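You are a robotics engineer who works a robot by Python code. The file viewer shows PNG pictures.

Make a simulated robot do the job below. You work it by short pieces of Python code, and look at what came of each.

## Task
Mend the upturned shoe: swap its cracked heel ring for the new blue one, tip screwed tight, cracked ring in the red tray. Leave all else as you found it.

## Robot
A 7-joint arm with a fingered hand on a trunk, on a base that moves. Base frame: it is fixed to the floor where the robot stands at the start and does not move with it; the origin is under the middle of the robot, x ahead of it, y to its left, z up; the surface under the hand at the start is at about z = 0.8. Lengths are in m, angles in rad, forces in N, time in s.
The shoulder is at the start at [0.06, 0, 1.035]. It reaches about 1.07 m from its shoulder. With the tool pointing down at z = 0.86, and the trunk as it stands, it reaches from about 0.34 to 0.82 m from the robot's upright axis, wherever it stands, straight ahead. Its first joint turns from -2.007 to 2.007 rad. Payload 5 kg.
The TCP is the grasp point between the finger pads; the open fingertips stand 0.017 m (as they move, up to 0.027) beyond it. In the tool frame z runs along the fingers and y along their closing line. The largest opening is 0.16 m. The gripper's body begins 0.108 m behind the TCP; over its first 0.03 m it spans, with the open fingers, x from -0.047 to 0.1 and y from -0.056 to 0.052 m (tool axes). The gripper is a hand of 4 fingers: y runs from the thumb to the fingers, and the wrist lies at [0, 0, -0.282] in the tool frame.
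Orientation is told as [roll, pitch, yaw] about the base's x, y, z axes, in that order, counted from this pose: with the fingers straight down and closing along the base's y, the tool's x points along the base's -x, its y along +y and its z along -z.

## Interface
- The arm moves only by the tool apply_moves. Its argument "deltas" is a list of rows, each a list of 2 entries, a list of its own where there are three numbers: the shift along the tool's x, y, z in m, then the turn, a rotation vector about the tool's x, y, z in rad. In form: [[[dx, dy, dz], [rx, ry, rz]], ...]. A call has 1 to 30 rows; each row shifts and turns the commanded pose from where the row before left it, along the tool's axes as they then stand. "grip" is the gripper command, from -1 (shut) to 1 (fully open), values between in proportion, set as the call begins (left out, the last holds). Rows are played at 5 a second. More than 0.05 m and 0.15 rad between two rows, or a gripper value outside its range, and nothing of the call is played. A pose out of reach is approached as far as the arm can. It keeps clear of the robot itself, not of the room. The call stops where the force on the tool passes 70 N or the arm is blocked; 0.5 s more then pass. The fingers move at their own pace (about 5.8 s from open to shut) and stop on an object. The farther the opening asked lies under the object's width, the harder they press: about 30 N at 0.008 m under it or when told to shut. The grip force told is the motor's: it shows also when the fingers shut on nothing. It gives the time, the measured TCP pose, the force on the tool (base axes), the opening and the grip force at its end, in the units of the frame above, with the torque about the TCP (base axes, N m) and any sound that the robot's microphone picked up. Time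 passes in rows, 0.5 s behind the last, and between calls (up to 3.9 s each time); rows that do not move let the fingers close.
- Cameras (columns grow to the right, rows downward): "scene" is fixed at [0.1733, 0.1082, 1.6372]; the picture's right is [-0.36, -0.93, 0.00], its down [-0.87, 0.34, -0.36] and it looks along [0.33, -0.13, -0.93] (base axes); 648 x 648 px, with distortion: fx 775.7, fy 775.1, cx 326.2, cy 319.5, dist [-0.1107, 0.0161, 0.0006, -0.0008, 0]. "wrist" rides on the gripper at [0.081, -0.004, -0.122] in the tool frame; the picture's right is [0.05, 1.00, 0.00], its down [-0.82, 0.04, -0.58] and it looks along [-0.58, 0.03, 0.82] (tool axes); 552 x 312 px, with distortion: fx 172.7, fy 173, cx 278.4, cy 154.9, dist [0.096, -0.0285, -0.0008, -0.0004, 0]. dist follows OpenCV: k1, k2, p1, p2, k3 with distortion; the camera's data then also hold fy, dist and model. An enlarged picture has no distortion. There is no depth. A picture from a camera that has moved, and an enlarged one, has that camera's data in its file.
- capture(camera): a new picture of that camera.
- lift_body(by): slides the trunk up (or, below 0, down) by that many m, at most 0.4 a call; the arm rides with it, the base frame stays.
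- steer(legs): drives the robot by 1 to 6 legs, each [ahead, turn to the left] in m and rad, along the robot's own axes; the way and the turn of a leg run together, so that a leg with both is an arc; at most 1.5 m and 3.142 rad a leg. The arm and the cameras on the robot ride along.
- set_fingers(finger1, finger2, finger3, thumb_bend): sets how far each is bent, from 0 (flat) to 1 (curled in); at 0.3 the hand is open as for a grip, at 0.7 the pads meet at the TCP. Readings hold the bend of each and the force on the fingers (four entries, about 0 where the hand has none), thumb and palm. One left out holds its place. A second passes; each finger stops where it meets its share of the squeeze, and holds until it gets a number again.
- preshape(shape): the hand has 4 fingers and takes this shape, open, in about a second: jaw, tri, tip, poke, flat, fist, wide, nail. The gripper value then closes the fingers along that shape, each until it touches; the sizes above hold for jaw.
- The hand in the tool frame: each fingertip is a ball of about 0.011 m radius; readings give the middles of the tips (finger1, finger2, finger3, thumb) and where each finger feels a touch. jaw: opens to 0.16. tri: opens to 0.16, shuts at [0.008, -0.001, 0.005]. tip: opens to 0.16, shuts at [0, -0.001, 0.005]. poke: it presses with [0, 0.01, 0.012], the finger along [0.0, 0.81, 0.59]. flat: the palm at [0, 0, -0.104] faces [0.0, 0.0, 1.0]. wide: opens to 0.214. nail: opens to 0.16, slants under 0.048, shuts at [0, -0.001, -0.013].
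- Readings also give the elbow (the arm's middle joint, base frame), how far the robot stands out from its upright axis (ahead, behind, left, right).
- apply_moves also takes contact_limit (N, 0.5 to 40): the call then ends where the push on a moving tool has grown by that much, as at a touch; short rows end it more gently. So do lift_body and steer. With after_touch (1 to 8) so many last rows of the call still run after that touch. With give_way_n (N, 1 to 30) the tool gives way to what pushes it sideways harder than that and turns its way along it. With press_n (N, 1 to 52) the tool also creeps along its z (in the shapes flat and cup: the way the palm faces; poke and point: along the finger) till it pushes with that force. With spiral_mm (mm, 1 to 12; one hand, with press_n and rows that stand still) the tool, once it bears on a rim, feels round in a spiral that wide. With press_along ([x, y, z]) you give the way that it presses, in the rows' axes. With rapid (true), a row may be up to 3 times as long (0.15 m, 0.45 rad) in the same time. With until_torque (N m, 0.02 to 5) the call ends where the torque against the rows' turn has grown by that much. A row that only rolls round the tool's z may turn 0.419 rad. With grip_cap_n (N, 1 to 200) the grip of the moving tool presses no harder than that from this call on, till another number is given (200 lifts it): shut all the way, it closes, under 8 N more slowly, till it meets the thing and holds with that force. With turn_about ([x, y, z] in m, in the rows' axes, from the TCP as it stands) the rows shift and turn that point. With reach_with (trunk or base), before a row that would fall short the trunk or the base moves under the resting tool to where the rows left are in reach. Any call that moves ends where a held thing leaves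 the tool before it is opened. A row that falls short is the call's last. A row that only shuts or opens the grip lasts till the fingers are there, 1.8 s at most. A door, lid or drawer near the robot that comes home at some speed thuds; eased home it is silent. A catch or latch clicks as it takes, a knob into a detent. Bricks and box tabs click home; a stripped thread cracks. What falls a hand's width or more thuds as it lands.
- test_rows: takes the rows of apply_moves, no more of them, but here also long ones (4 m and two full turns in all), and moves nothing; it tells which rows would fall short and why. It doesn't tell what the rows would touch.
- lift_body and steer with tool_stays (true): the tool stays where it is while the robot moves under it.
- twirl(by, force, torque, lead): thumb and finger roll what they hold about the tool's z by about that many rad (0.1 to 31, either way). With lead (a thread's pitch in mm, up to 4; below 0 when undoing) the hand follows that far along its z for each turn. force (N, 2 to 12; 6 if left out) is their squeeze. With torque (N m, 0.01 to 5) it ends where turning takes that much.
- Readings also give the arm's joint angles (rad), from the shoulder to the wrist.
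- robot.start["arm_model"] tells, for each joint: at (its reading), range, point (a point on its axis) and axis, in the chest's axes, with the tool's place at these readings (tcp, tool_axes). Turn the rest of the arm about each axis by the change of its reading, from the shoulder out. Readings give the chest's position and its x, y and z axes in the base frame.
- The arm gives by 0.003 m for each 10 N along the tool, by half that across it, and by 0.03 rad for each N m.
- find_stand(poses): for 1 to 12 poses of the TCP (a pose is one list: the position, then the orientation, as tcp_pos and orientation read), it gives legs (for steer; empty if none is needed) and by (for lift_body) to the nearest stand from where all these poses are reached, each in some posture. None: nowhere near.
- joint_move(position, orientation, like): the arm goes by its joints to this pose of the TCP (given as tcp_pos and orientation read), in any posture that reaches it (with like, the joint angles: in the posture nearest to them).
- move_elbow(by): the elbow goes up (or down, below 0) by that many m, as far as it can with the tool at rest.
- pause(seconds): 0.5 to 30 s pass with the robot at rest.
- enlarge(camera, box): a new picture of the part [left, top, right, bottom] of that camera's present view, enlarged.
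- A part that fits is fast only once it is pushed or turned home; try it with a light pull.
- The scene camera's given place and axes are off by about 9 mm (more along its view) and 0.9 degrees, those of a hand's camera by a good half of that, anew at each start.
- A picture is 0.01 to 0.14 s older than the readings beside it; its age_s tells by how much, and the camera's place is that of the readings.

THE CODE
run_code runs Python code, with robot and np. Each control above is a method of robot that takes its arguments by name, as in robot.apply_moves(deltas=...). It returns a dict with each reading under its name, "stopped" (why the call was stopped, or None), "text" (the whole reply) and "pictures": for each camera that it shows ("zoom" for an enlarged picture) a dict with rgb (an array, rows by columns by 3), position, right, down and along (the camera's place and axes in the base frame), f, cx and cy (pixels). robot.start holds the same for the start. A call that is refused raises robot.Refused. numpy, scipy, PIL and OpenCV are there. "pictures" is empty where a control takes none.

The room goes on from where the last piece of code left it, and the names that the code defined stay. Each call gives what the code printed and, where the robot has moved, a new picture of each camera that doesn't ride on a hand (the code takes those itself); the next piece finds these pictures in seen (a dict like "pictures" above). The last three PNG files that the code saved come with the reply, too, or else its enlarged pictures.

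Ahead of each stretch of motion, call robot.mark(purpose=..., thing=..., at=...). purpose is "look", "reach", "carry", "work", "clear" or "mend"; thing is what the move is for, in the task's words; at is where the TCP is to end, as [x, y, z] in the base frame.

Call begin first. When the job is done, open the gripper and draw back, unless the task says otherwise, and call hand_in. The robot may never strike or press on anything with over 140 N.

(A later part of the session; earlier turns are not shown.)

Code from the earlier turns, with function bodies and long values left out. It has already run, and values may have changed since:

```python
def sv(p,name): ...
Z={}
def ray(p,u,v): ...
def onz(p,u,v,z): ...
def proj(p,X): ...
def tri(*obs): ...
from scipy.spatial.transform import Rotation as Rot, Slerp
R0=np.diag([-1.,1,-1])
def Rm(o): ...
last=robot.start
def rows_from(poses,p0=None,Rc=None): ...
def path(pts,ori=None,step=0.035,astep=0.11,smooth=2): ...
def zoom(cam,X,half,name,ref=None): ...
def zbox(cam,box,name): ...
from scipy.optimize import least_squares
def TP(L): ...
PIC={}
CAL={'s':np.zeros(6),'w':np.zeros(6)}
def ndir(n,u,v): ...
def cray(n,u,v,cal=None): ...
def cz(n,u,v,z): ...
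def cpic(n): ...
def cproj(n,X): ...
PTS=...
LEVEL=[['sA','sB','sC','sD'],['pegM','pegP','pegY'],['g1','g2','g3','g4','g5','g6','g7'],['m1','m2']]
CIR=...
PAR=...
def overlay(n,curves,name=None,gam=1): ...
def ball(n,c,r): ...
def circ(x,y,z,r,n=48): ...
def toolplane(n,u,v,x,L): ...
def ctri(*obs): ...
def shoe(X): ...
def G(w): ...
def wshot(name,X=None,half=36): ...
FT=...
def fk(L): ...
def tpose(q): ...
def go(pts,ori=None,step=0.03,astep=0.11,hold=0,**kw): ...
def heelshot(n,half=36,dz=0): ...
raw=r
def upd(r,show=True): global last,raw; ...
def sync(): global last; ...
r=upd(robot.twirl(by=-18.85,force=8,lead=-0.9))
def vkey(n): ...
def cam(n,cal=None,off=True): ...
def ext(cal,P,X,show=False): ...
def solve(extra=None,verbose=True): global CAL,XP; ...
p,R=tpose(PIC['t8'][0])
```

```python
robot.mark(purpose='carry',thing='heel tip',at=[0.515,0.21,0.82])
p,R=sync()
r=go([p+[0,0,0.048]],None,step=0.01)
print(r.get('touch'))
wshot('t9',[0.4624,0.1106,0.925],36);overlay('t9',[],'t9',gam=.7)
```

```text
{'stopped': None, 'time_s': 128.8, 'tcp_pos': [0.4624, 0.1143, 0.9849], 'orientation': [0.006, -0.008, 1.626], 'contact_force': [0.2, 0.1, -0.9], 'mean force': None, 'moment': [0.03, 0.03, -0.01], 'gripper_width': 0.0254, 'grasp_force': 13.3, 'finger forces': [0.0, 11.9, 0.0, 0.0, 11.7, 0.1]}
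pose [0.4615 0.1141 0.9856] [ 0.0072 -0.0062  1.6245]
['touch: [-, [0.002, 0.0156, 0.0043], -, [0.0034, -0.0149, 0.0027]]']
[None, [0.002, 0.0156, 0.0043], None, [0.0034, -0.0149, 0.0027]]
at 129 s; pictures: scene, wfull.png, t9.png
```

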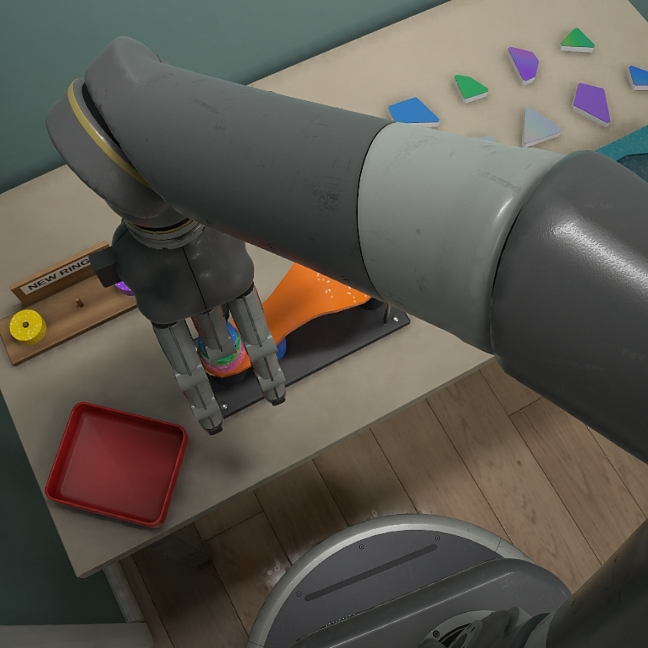

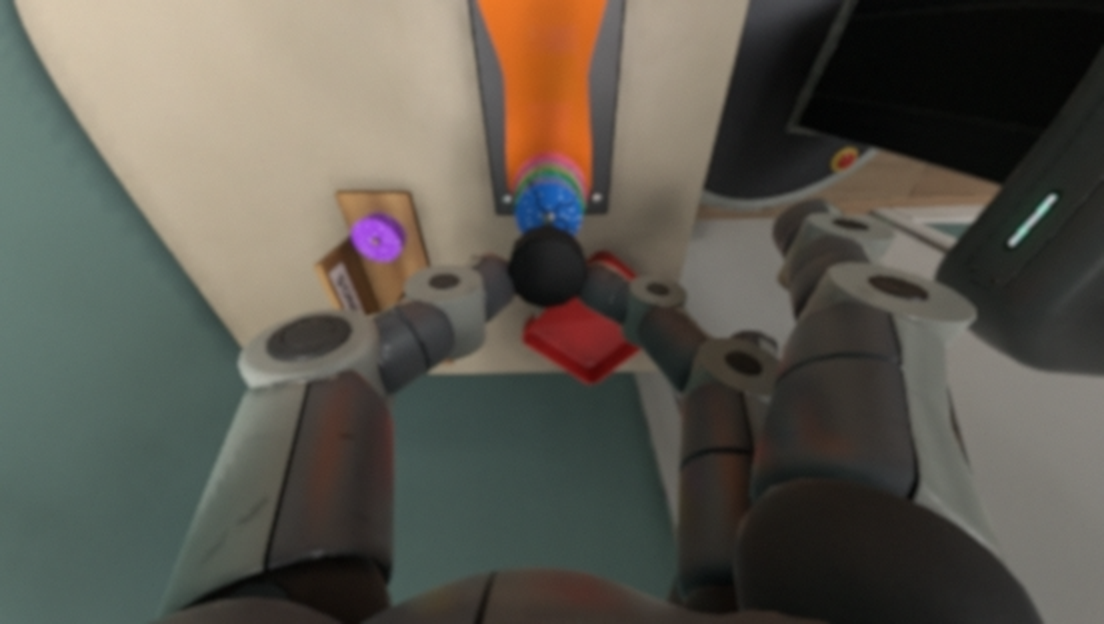

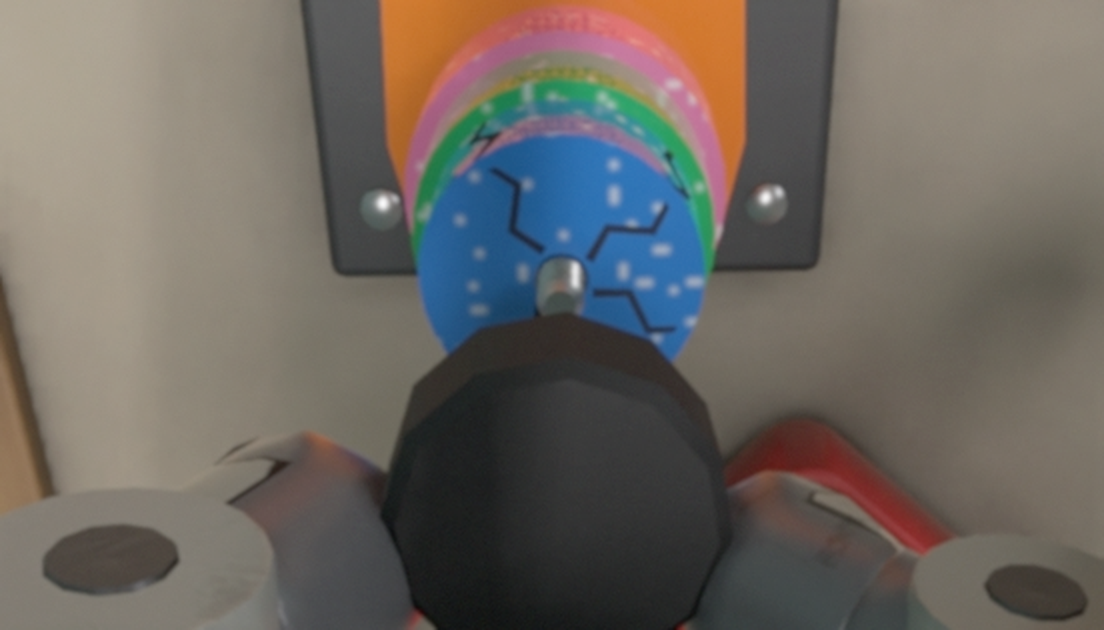

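```python
r=go([[0.50,0.18,0.96],[0.516,0.21,0.90],[0.516,0.21,0.855]],[0,0,0.0],step=0.03,astep=0.12)
wshot('p1',[0.516,0.21,0.83],60);print(raw['fingertips'])
```

```text
{'stopped': None, 'time_s': 132.7, 'tcp_pos': [0.5165, 0.2103, 0.8544], 'orientation': [0.0, 0.001, 0.006], 'contact_force': [-0.3, 0.2, -0.4], 'mean force': None, 'moment': [-0.04, 0.04, 0.01], 'gripper_width': 0.0249, 'grasp_force': 15.6, 'finger forces': [0.0, 26.4, 0.1, 0.1, 26.1, 0.0]}
pose [0.5163 0.2106 0.8551] [0.0007 0.0012 0.0041]
['touch: [-, [0.0029, 0.0152, 0.0058], -, [0.0011, -0.0151, 0.0031]]']
[[0.031, 0.0947, 0.0047], [0.0002, 0.0223, 0.0058], [-0.0304, 0.0938, 0.0045], [-0.0008, -0.0228, 0.0024]]
at 133 s; pictures: scene, wfull.png, p1.png
```

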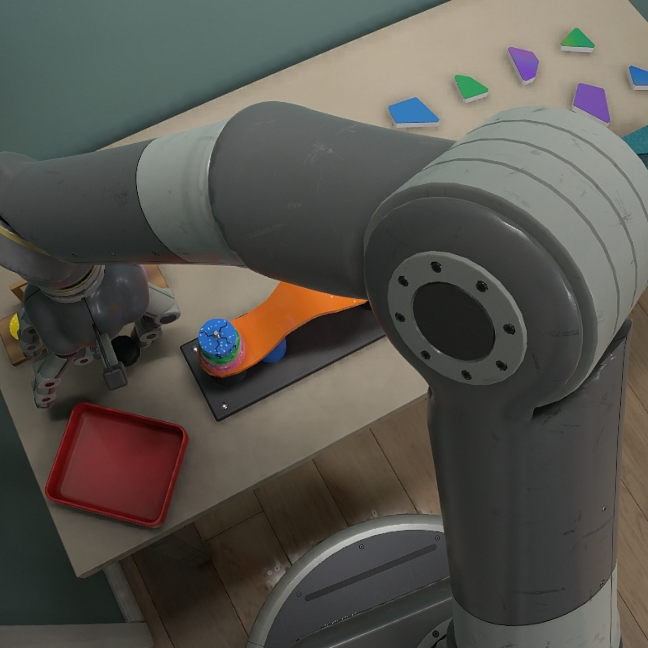

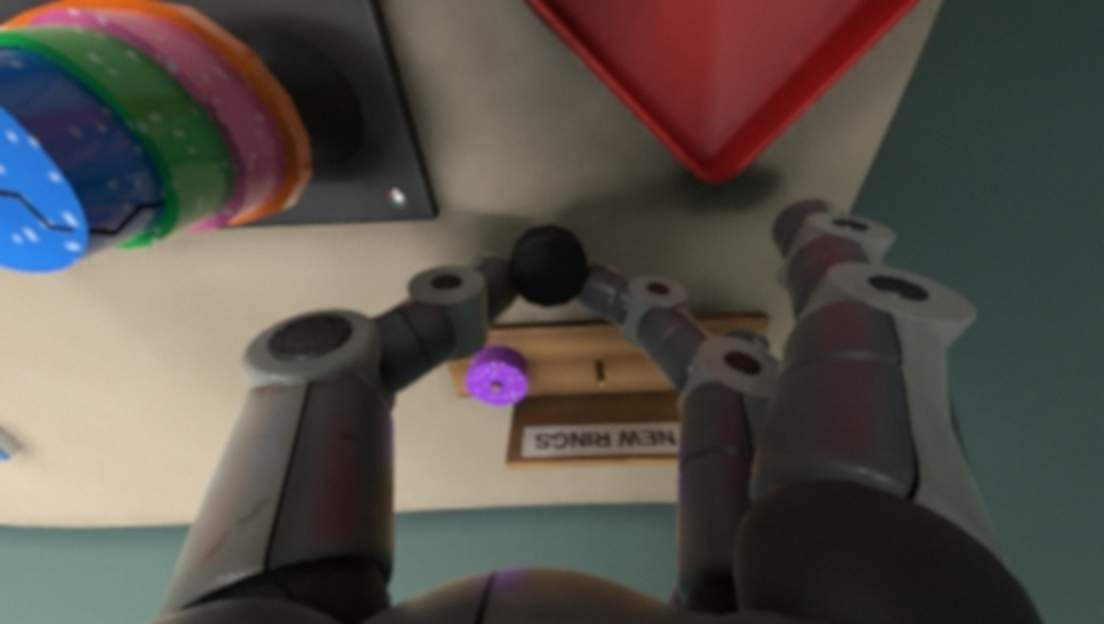

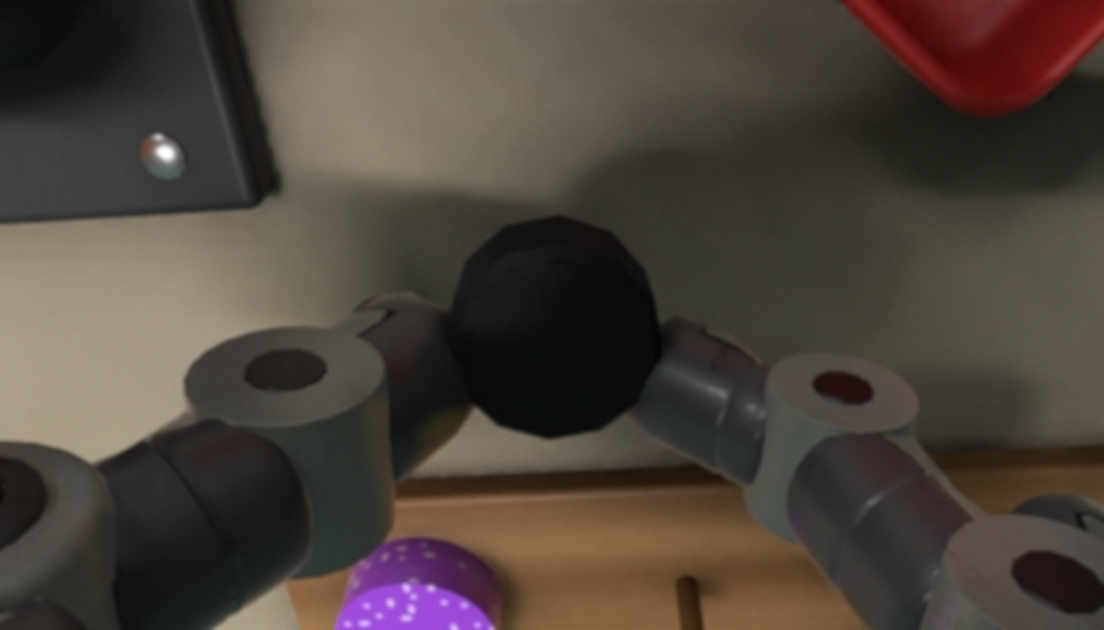

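```python
robot.mark(purpose='carry',thing='heel tip',at=[0.511,0.213,0.818])
r=go([[0.511,0.213,0.84],[0.511,0.213,0.812]],[0,0,0],step=0.004,contact_limit=2.5,grip_cap_n=10)
print(raw['fingertips']);wshot('p2',[0.51,0.213,0.81],60)
r=robot.enlarge(camera='scene',box=[166,296,274,404]);PIC['h7']=(r['pictures']['zoom'],'s',1);sv(PIC['h7'][0],'h7.png')
```

```text
{'stopped': "stopped in row 13: the force on the tool changed by as much as was asked; the commanded pose now lies on the row's line, as far along as the tool got", 'time_s': 135.7, 'tcp_pos': [0.5112, 0.2126, 0.8198], 'orientation': [-0.001, 0.001, -0.002], 'contact_force': [0.0, -0.5, 1.2], 'mean force': None, 'moment': [-0.01, -0.02, 0.01], 'gripper_width': 0.025, 'grasp_force': 5.2, 'finger forces': [0.0, 4.6, 0.0, 0.0, 5.8, 0.0]}
pose [0.5108 0.212  0.8197] [-0.0008  0.0023 -0.0039]
['touch: [-, [0.0026, 0.0155, 0.0047], -, [0.0022, -0.0184, 0.0076]]']
[[0.0301, 0.1003, 0.002], [0.0007, 0.0237, 0.0057], [-0.03, 0.0994, 0.0018], [-0.0002, -0.026, 0.0042]]
at 136 s; pictures: scene, wfull.png, p2.png, h7.png
```

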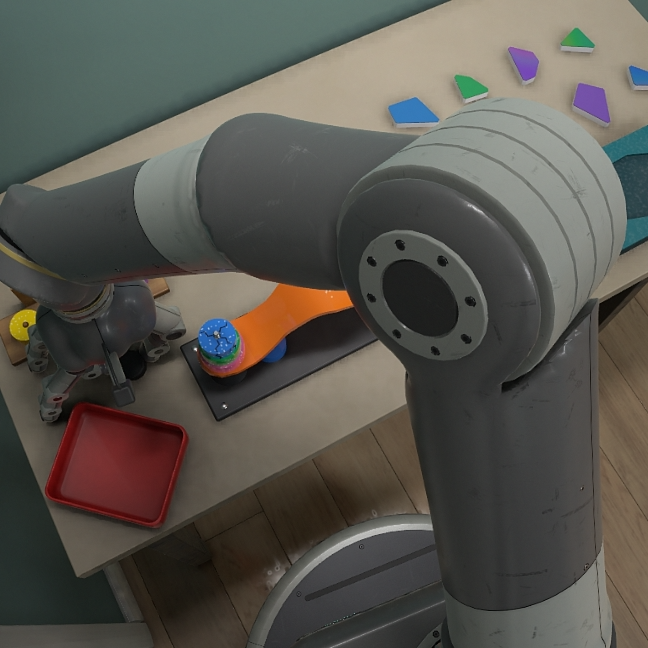

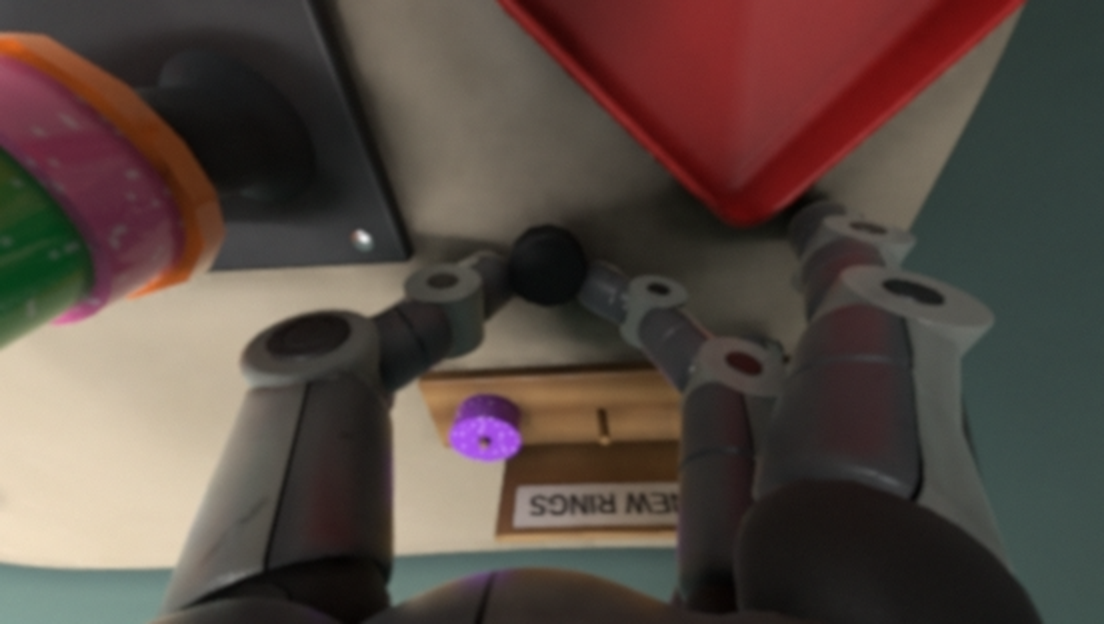

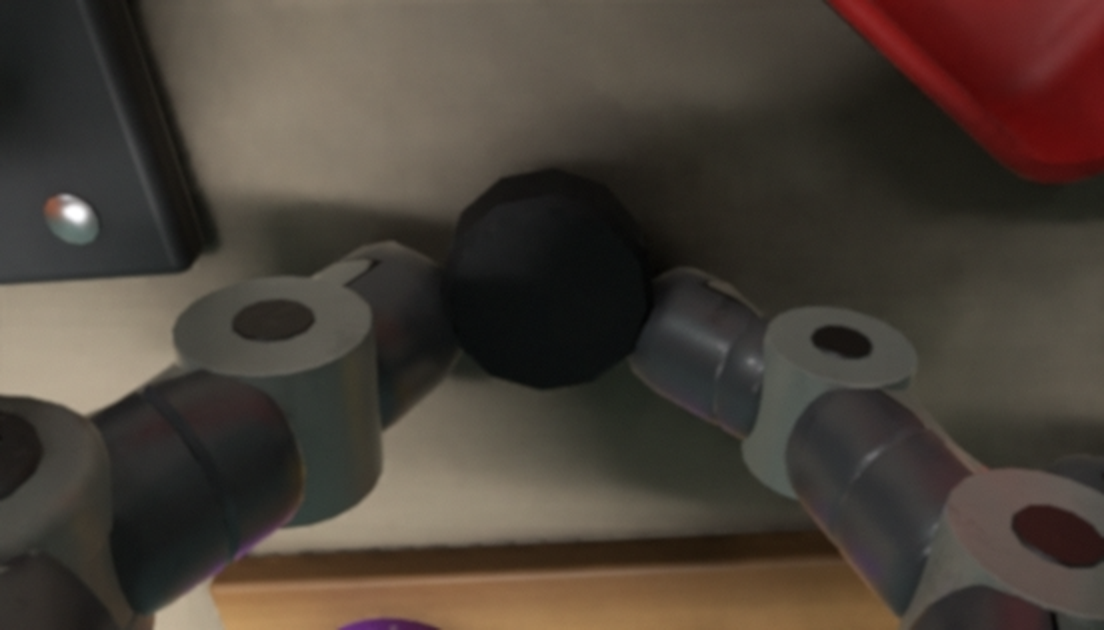

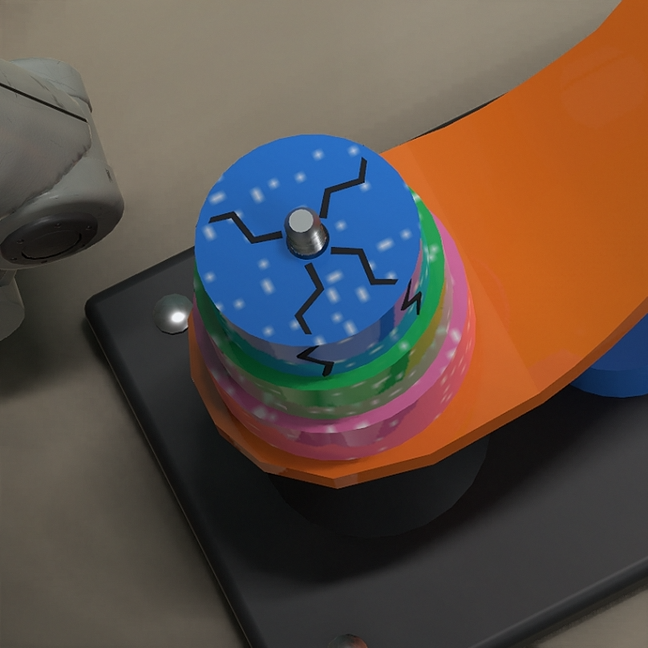

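```python
ZERO=[[0,0,0],[0,0,0]]
robot.mark(purpose='clear',thing='heel tip',at=[0.511,0.212,0.823])
upd(robot.apply_moves(deltas=[ZERO]*2+[[[0,0,-0.001],[0,0,0]]]*3,grip=G(0.054)))
sync();wshot('p3',[0.508,0.212,0.81],36);overlay('p3',[],'p3',gam=.5)
robot.mark(purpose='reach',thing='cracked ring',at=[0.4624,0.111,0.914])
r=go([[0.510,0.211,0.86],[0.503,0.203,0.935],[0.485,0.168,0.960],[0.4624,0.1112,0.957],[0.4624,0.1112,0.914]],[0,0,0.12],step=0.02)
wshot('c1',[0.4624,0.1106,0.91],36)
overlay('c1',[circ(PAR['Hx'],PAR['Hy'],PAR['zb1'],PAR['rb'])],'c1',gam=.7)
```

```text
{'stopped': None, 'time_s': 137.8, 'tcp_pos': [0.5106, 0.2127, 0.822], 'orientation': [0.001, 0.001, -0.002], 'contact_force': [0.6, -0.1, 0.6], 'mean force': None, 'moment': [-0.01, -0.02, 0.01], 'gripper_width': 0.0547, 'grasp_force': 0.1, 'finger forces': [0.1, 0.1, 0.0, 0.0, 0.0, 0.0]}
{'stopped': None, 'time_s': 141.4, 'tcp_pos': [0.4618, 0.1108, 0.913], 'orientation': [0.002, 0.001, 0.116], 'contact_force': [0.1, -0.7, 0.2], 'mean force': None, 'moment': [-0.01, -0.02, -0.01], 'gripper_width': 0.0543, 'grasp_force': 0.1, 'finger forces': [0.0, 0.0, 0.1, 0.0, 0.0, 0.0]}
pose [0.4621 0.11   0.9143] [ 0.0018 -0.001   0.1174]
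at 141 s; pictures: scene, p3.png, wfull.png, c1.png
```

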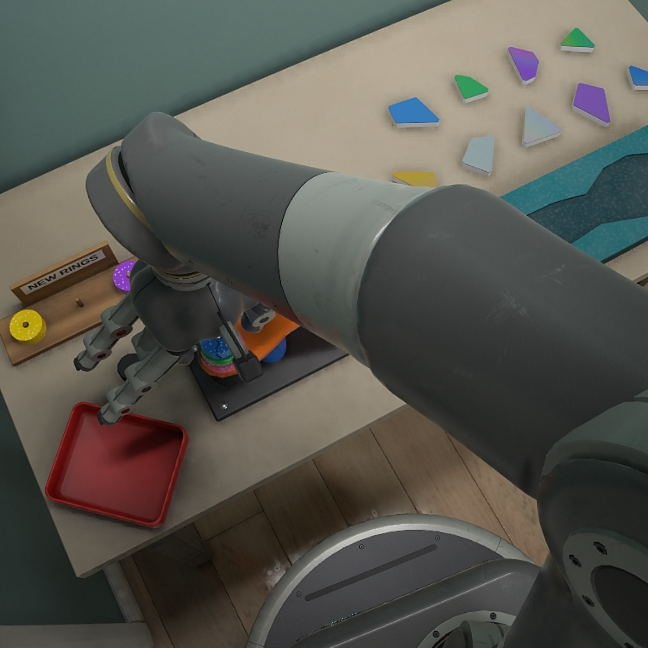

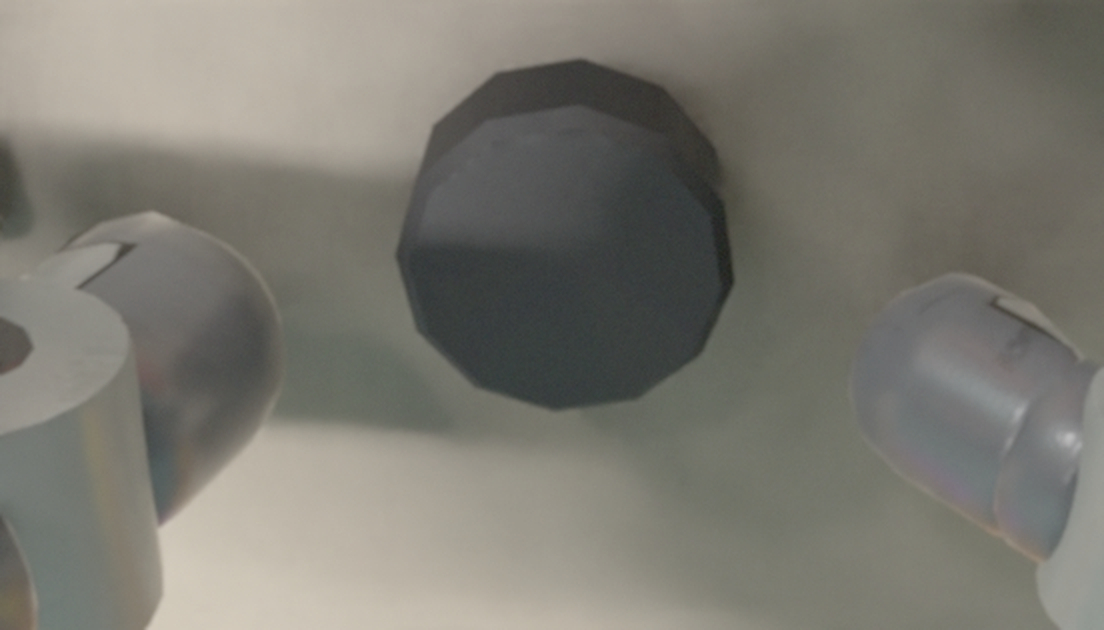

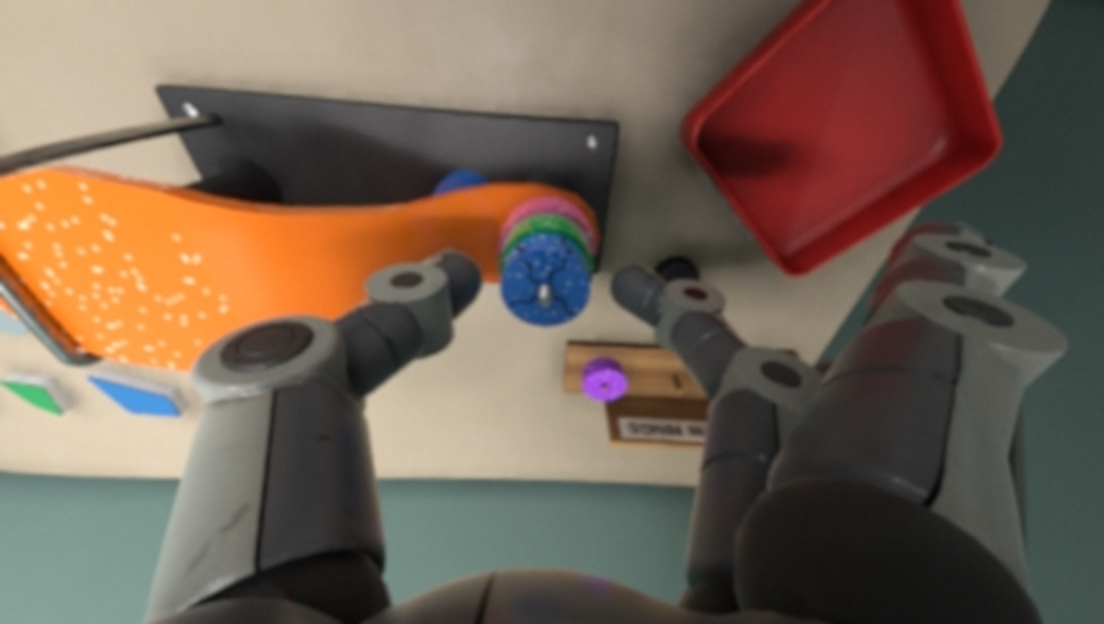

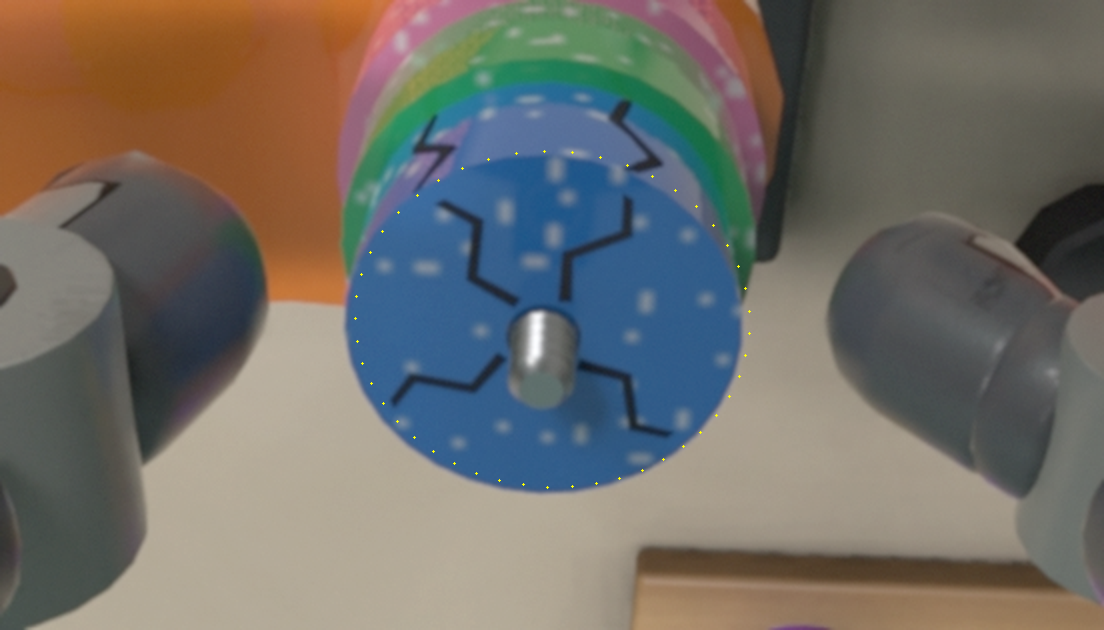

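```python
robot.mark(purpose='work',thing='cracked ring',at=[0.4622,0.1102,0.952])
r=upd(robot.apply_moves(deltas=[ZERO]*4,grip=G(0.028),grip_cap_n=10));print(r.get('touch'),r['fingertips'])
p,R=sync();PC=p.copy();print(p)
if min(r['finger forces'][1],r['finger forces'][4])>1.5:
    r=go([p+[0,0,0.038]],None,step=0.006,contact_limit=8)
wshot('c2',[0.4624,0.1106,0.93],50)
```

```text
{'stopped': None, 'time_s': 143.1, 'tcp_pos': [0.4621, 0.1108, 0.913], 'orientation': [0.002, -0.001, 0.118], 'contact_force': [0.6, 0.0, -0.6], 'mean force': [-0.07, 0.05, 0.08], 'moment': [0.0, 0.01, 0.01], 'gripper_width': 0.0352, 'grasp_force': 10.1, 'finger forces': [0.0, 8.6, 0.1, 0.1, 8.7, 0.1]}
[None, [-0.0003, 0.0191, 0.0058], None, [-0.0013, -0.0192, 0.0045]] [[0.0306, 0.1011, 0.0021], [0.0, 0.0267, 0.0051], [-0.0299, 0.101, 0.002], [0.0003, -0.0291, 0.0044]]
[0.4624 0.1102 0.9143]
{'stopped': None, 'time_s': 145.2, 'tcp_pos': [0.4631, 0.1107, 0.9526], 'orientation': [0.002, -0.001, 0.118], 'contact_force': [0.3, 0.2, 0.5], 'mean force': None, 'moment': [0.03, 0.0, -0.02], 'gripper_width': 0.0352, 'grasp_force': 9.9, 'finger forces': [0.1, 8.8, 0.0, 0.0, 8.7, 0.1]}
pose [0.4626 0.1115 0.9527] [ 0.0025 -0.0024  0.1191]
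['touch: [-, [-0.0009, 0.0195, 0.0064], -, [-0.0012, -0.0198, 0.0036]]']
at 145 s; pictures: scene, wfull.png, c2.png
```

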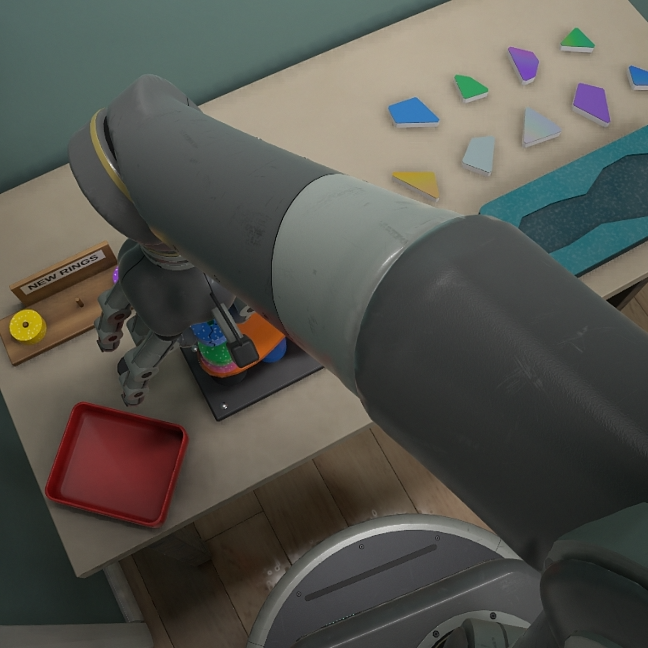

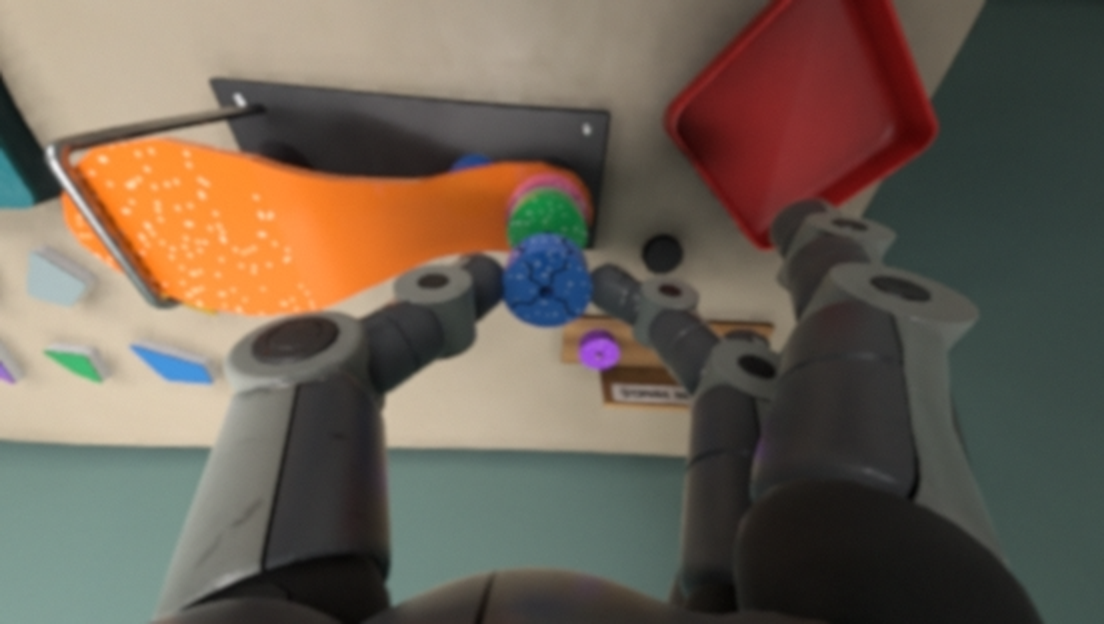

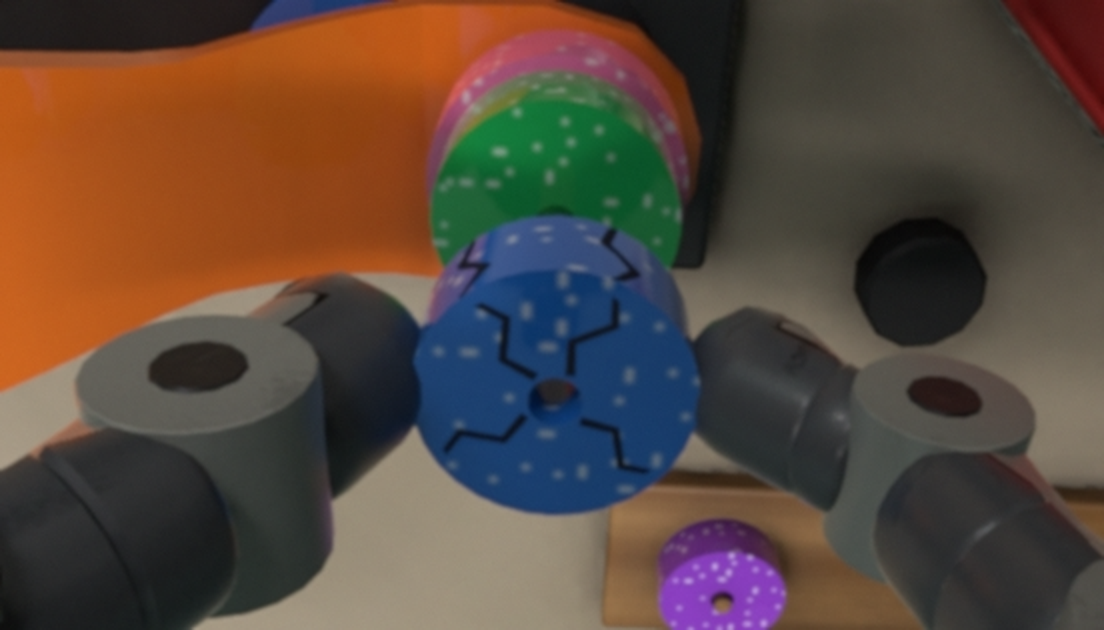

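```python
robot.mark(purpose='carry',thing='cracked ring',at=[0.399,0.256,0.823])
sync();pts=[[0.43,0.19,0.953],[0.399,0.256,0.90],[0.399,0.256,0.84]]
print(robot.test_rows(deltas=path(pts[:-1]+[[0.399,0.256,0.818]],[0,0,0.1]))['text'])
go(pts,[0,0,0.1],step=0.03)
r=go([[0.399,0.256,0.817]],[0,0,0.1],step=0.004,contact_limit=2.5)
wshot('c3',[0.399,0.256,0.81],90)
for n,b in dict(h8=[166,296,274,404]).items():
    r=robot.enlarge(camera='scene',box=b);PIC[n]=(r['pictures']['zoom'],'s',1);sv(PIC[n][0],n+'.png')
```

```text
every row is in reach
fingertips at the last pose, as now bent (base frame): [[0.36, 0.345, 0.812], [0.397, 0.282, 0.811], [0.42, 0.352, 0.812], [0.402, 0.226, 0.813]]
{'stopped': None, 'time_s': 147.7, 'tcp_pos': [0.4, 0.2558, 0.8362], 'orientation': [-0.005, 0.002, 0.098], 'contact_force': [0.0, -0.7, -0.3], 'mean force': None, 'moment': [0.02, 0.02, -0.01], 'gripper_width': 0.0352, 'grasp_force': 10.2, 'finger forces': [0.0, 8.7, 0.1, 0.0, 8.7, 0.0]}
pose [0.3986 0.2547 0.8376] [-0.005   0.0028  0.099 ]
['touch: [-, [-0.001, 0.019, 0.0059], -, [-0.0012, -0.0192, 0.0046]]']
{'stopped': "stopped in row 7: the force on the tool changed by as much as was asked; the commanded pose now lies on the row's line, as far along as the tool got", 'time_s': 149.6, 'tcp_pos': [0.4, 0.2551, 0.8235], 'orientation': [0.0, 0.0, 0.099], 'contact_force': [0.1, -1.0, 1.8], 'mean force': None, 'moment': [-0.04, -0.01, 0.01], 'gripper_width': 0.0352, 'grasp_force': 10.0, 'finger forces': [0.0, 8.7, 0.1, 0.0, 10.4, 0.1]}
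pose [0.3996 0.255  0.8229] [0.0012 0.0002 0.099 ]
['touch: [-, [-0.0011, 0.0193, 0.0065], -, [-0.0018, -0.0206, 0.0061]]']
at 150 s; pictures: scene, wfull.png, c3.png, h8.png
```

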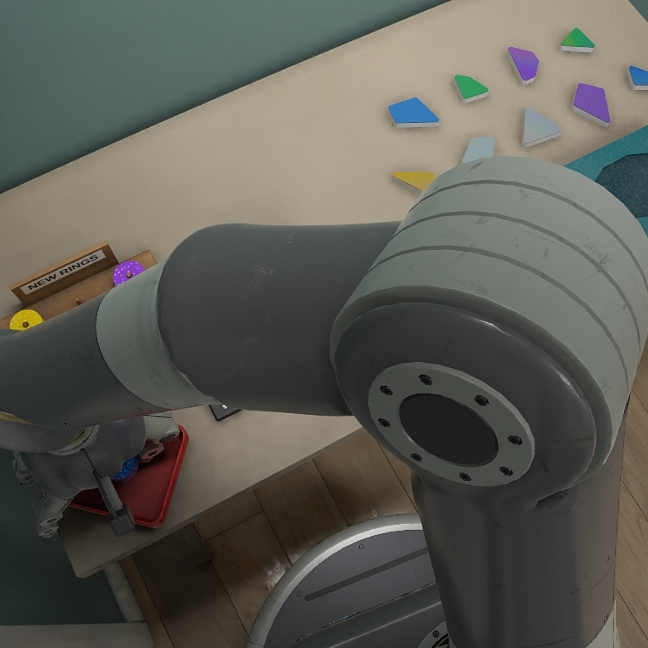

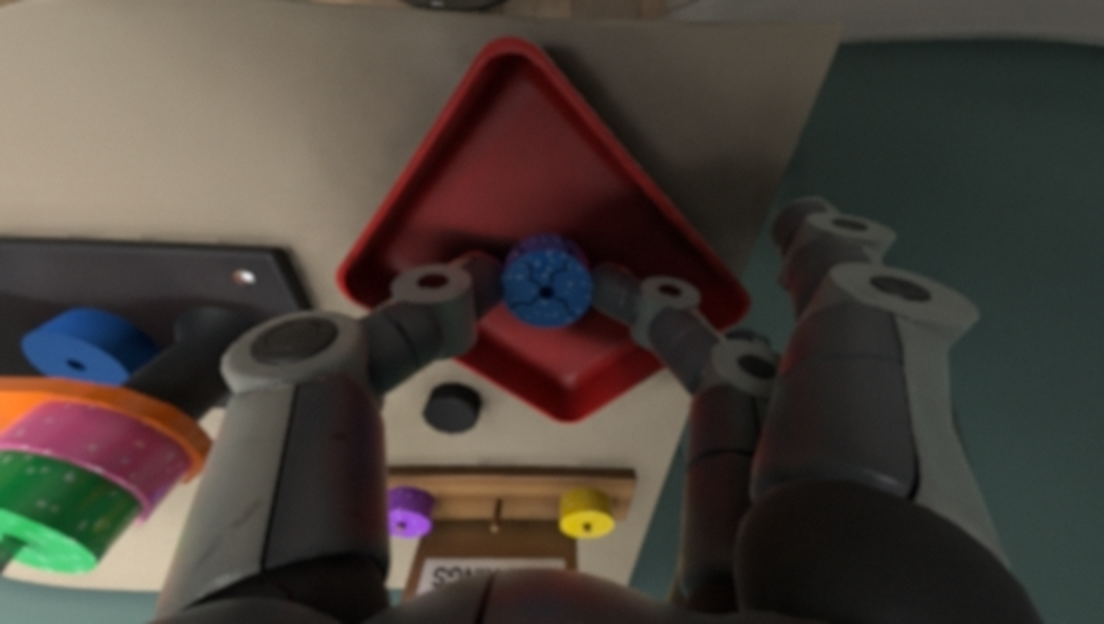

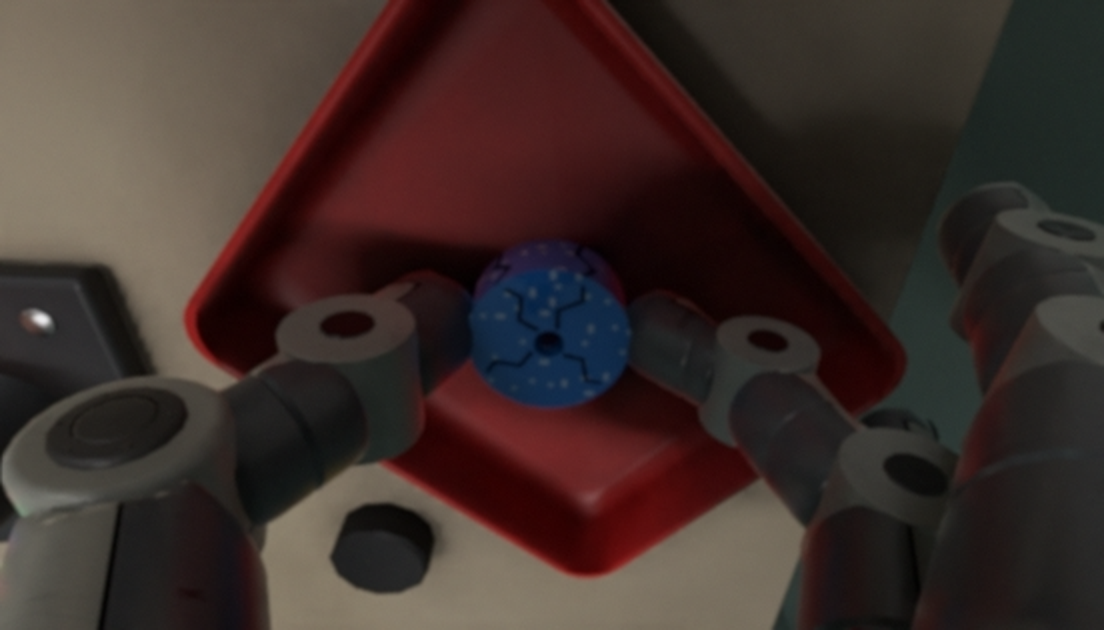

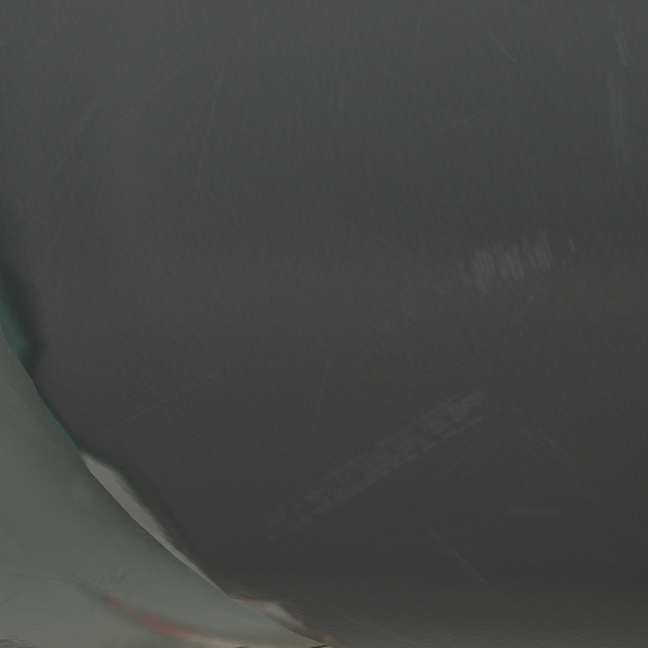

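```python
zbox('wrist',[0,125,160,215],'n0');PIC['n0']=(Z['n0'],'w',2)
ax=XP['sB']-XP['sA'];ax[2]=0;ax/=np.linalg.norm(ax);lat=np.array([-ax[1],ax[0],0]);H=np.array([PAR['Hx'],PAR['Hy'],0]);N=np.array([PAR['Nx'],PAR['Ny'],0])
overlay('n0',[circ(H[0],H[1],.810,.0216,30),circ(H[0],H[1],.822,.014,30),circ(N[0],N[1],.826,.019,30)],'n0',gam=.45)
def toolplane(n,u,v,x):
    p,R=tpose(PIC[n][0]);o,A=cam(n,None,False);d=A@ndir(n,u,v);o=R.T@(o-p);d=R.T@d;return o+d*(x-o[0])/d[0]
print('open48 f',toolplane('t1',975,440,.013),toolplane('t1_f',770,371,.014),'t',toolplane('t1',128,402,.015),toolplane('t1_f',274,343,.018),'idle',toolplane('t1_f',943,243,.043),toolplane('t1_f',945,300,.044))
print('hold f',toolplane('c3_f',670,289,.013),toolplane('c3_f',759,368,.014),'t',toolplane('c3_f',433,281,.015),toolplane('c3_f',294,340,.018),'idle',toolplane('c3_f',848,223,.043),toolplane('c3_f',901,289,.044))
def onlat(n,u,v,l=0):
    o,d=cray(n,u,v);return shoe(o+d*(l-(o-H)@lat)/(d@lat))
print('strap',onlat('wt1',860,228,-0.015),onlat('wt1',812,285,-0.039),'toe post',shoe(cz('wc1',232,258,.81)),'hoop',shoe(cz('wc1',190,178,.81)))
print('flange top',onlat('wb1',742,345),onlat('wb1',933,340))
print('table front',cz('S1',77,575,.8025),cz('S1',400,400,.8025))
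overlay('p2_f',[circ(H[0],H[1],.810,.0216,30),circ(H[0],H[1],.822,.014,30),circ(H[0],H[1],.859,.028,30)],'o2',gam=.4)
```

```text
open48 f [ 0.013   0.0483 -0.0162] [ 0.014   0.0587 -0.0545] t [ 0.015  -0.0439 -0.0209] [ 0.018  -0.0629 -0.0568] idle [ 0.043   0.0978 -0.0359] [ 0.044   0.0718 -0.0652]
hold f [ 0.013  0.044 -0.014] [ 0.014   0.0563 -0.0536] t [ 0.015  -0.0382 -0.0204] [ 0.018  -0.0594 -0.0555] idle [ 0.043   0.0826 -0.0242] [ 0.044   0.0667 -0.0619]
strap [ 0.1411 -0.015   0.8842] [ 0.13   -0.039   0.9184] toe post [0.1864 0.0019 0.81  ] hoop [ 0.1843 -0.0345  0.81  ]
flange top [ 0.0135 -0.      0.8224] [-0.015   0.      0.8228]
table front [0.3051 0.3343 0.8025] [ 0.3594 -0.0559  0.8025]
at 150 s; pictures: n0.png, o2.png
```

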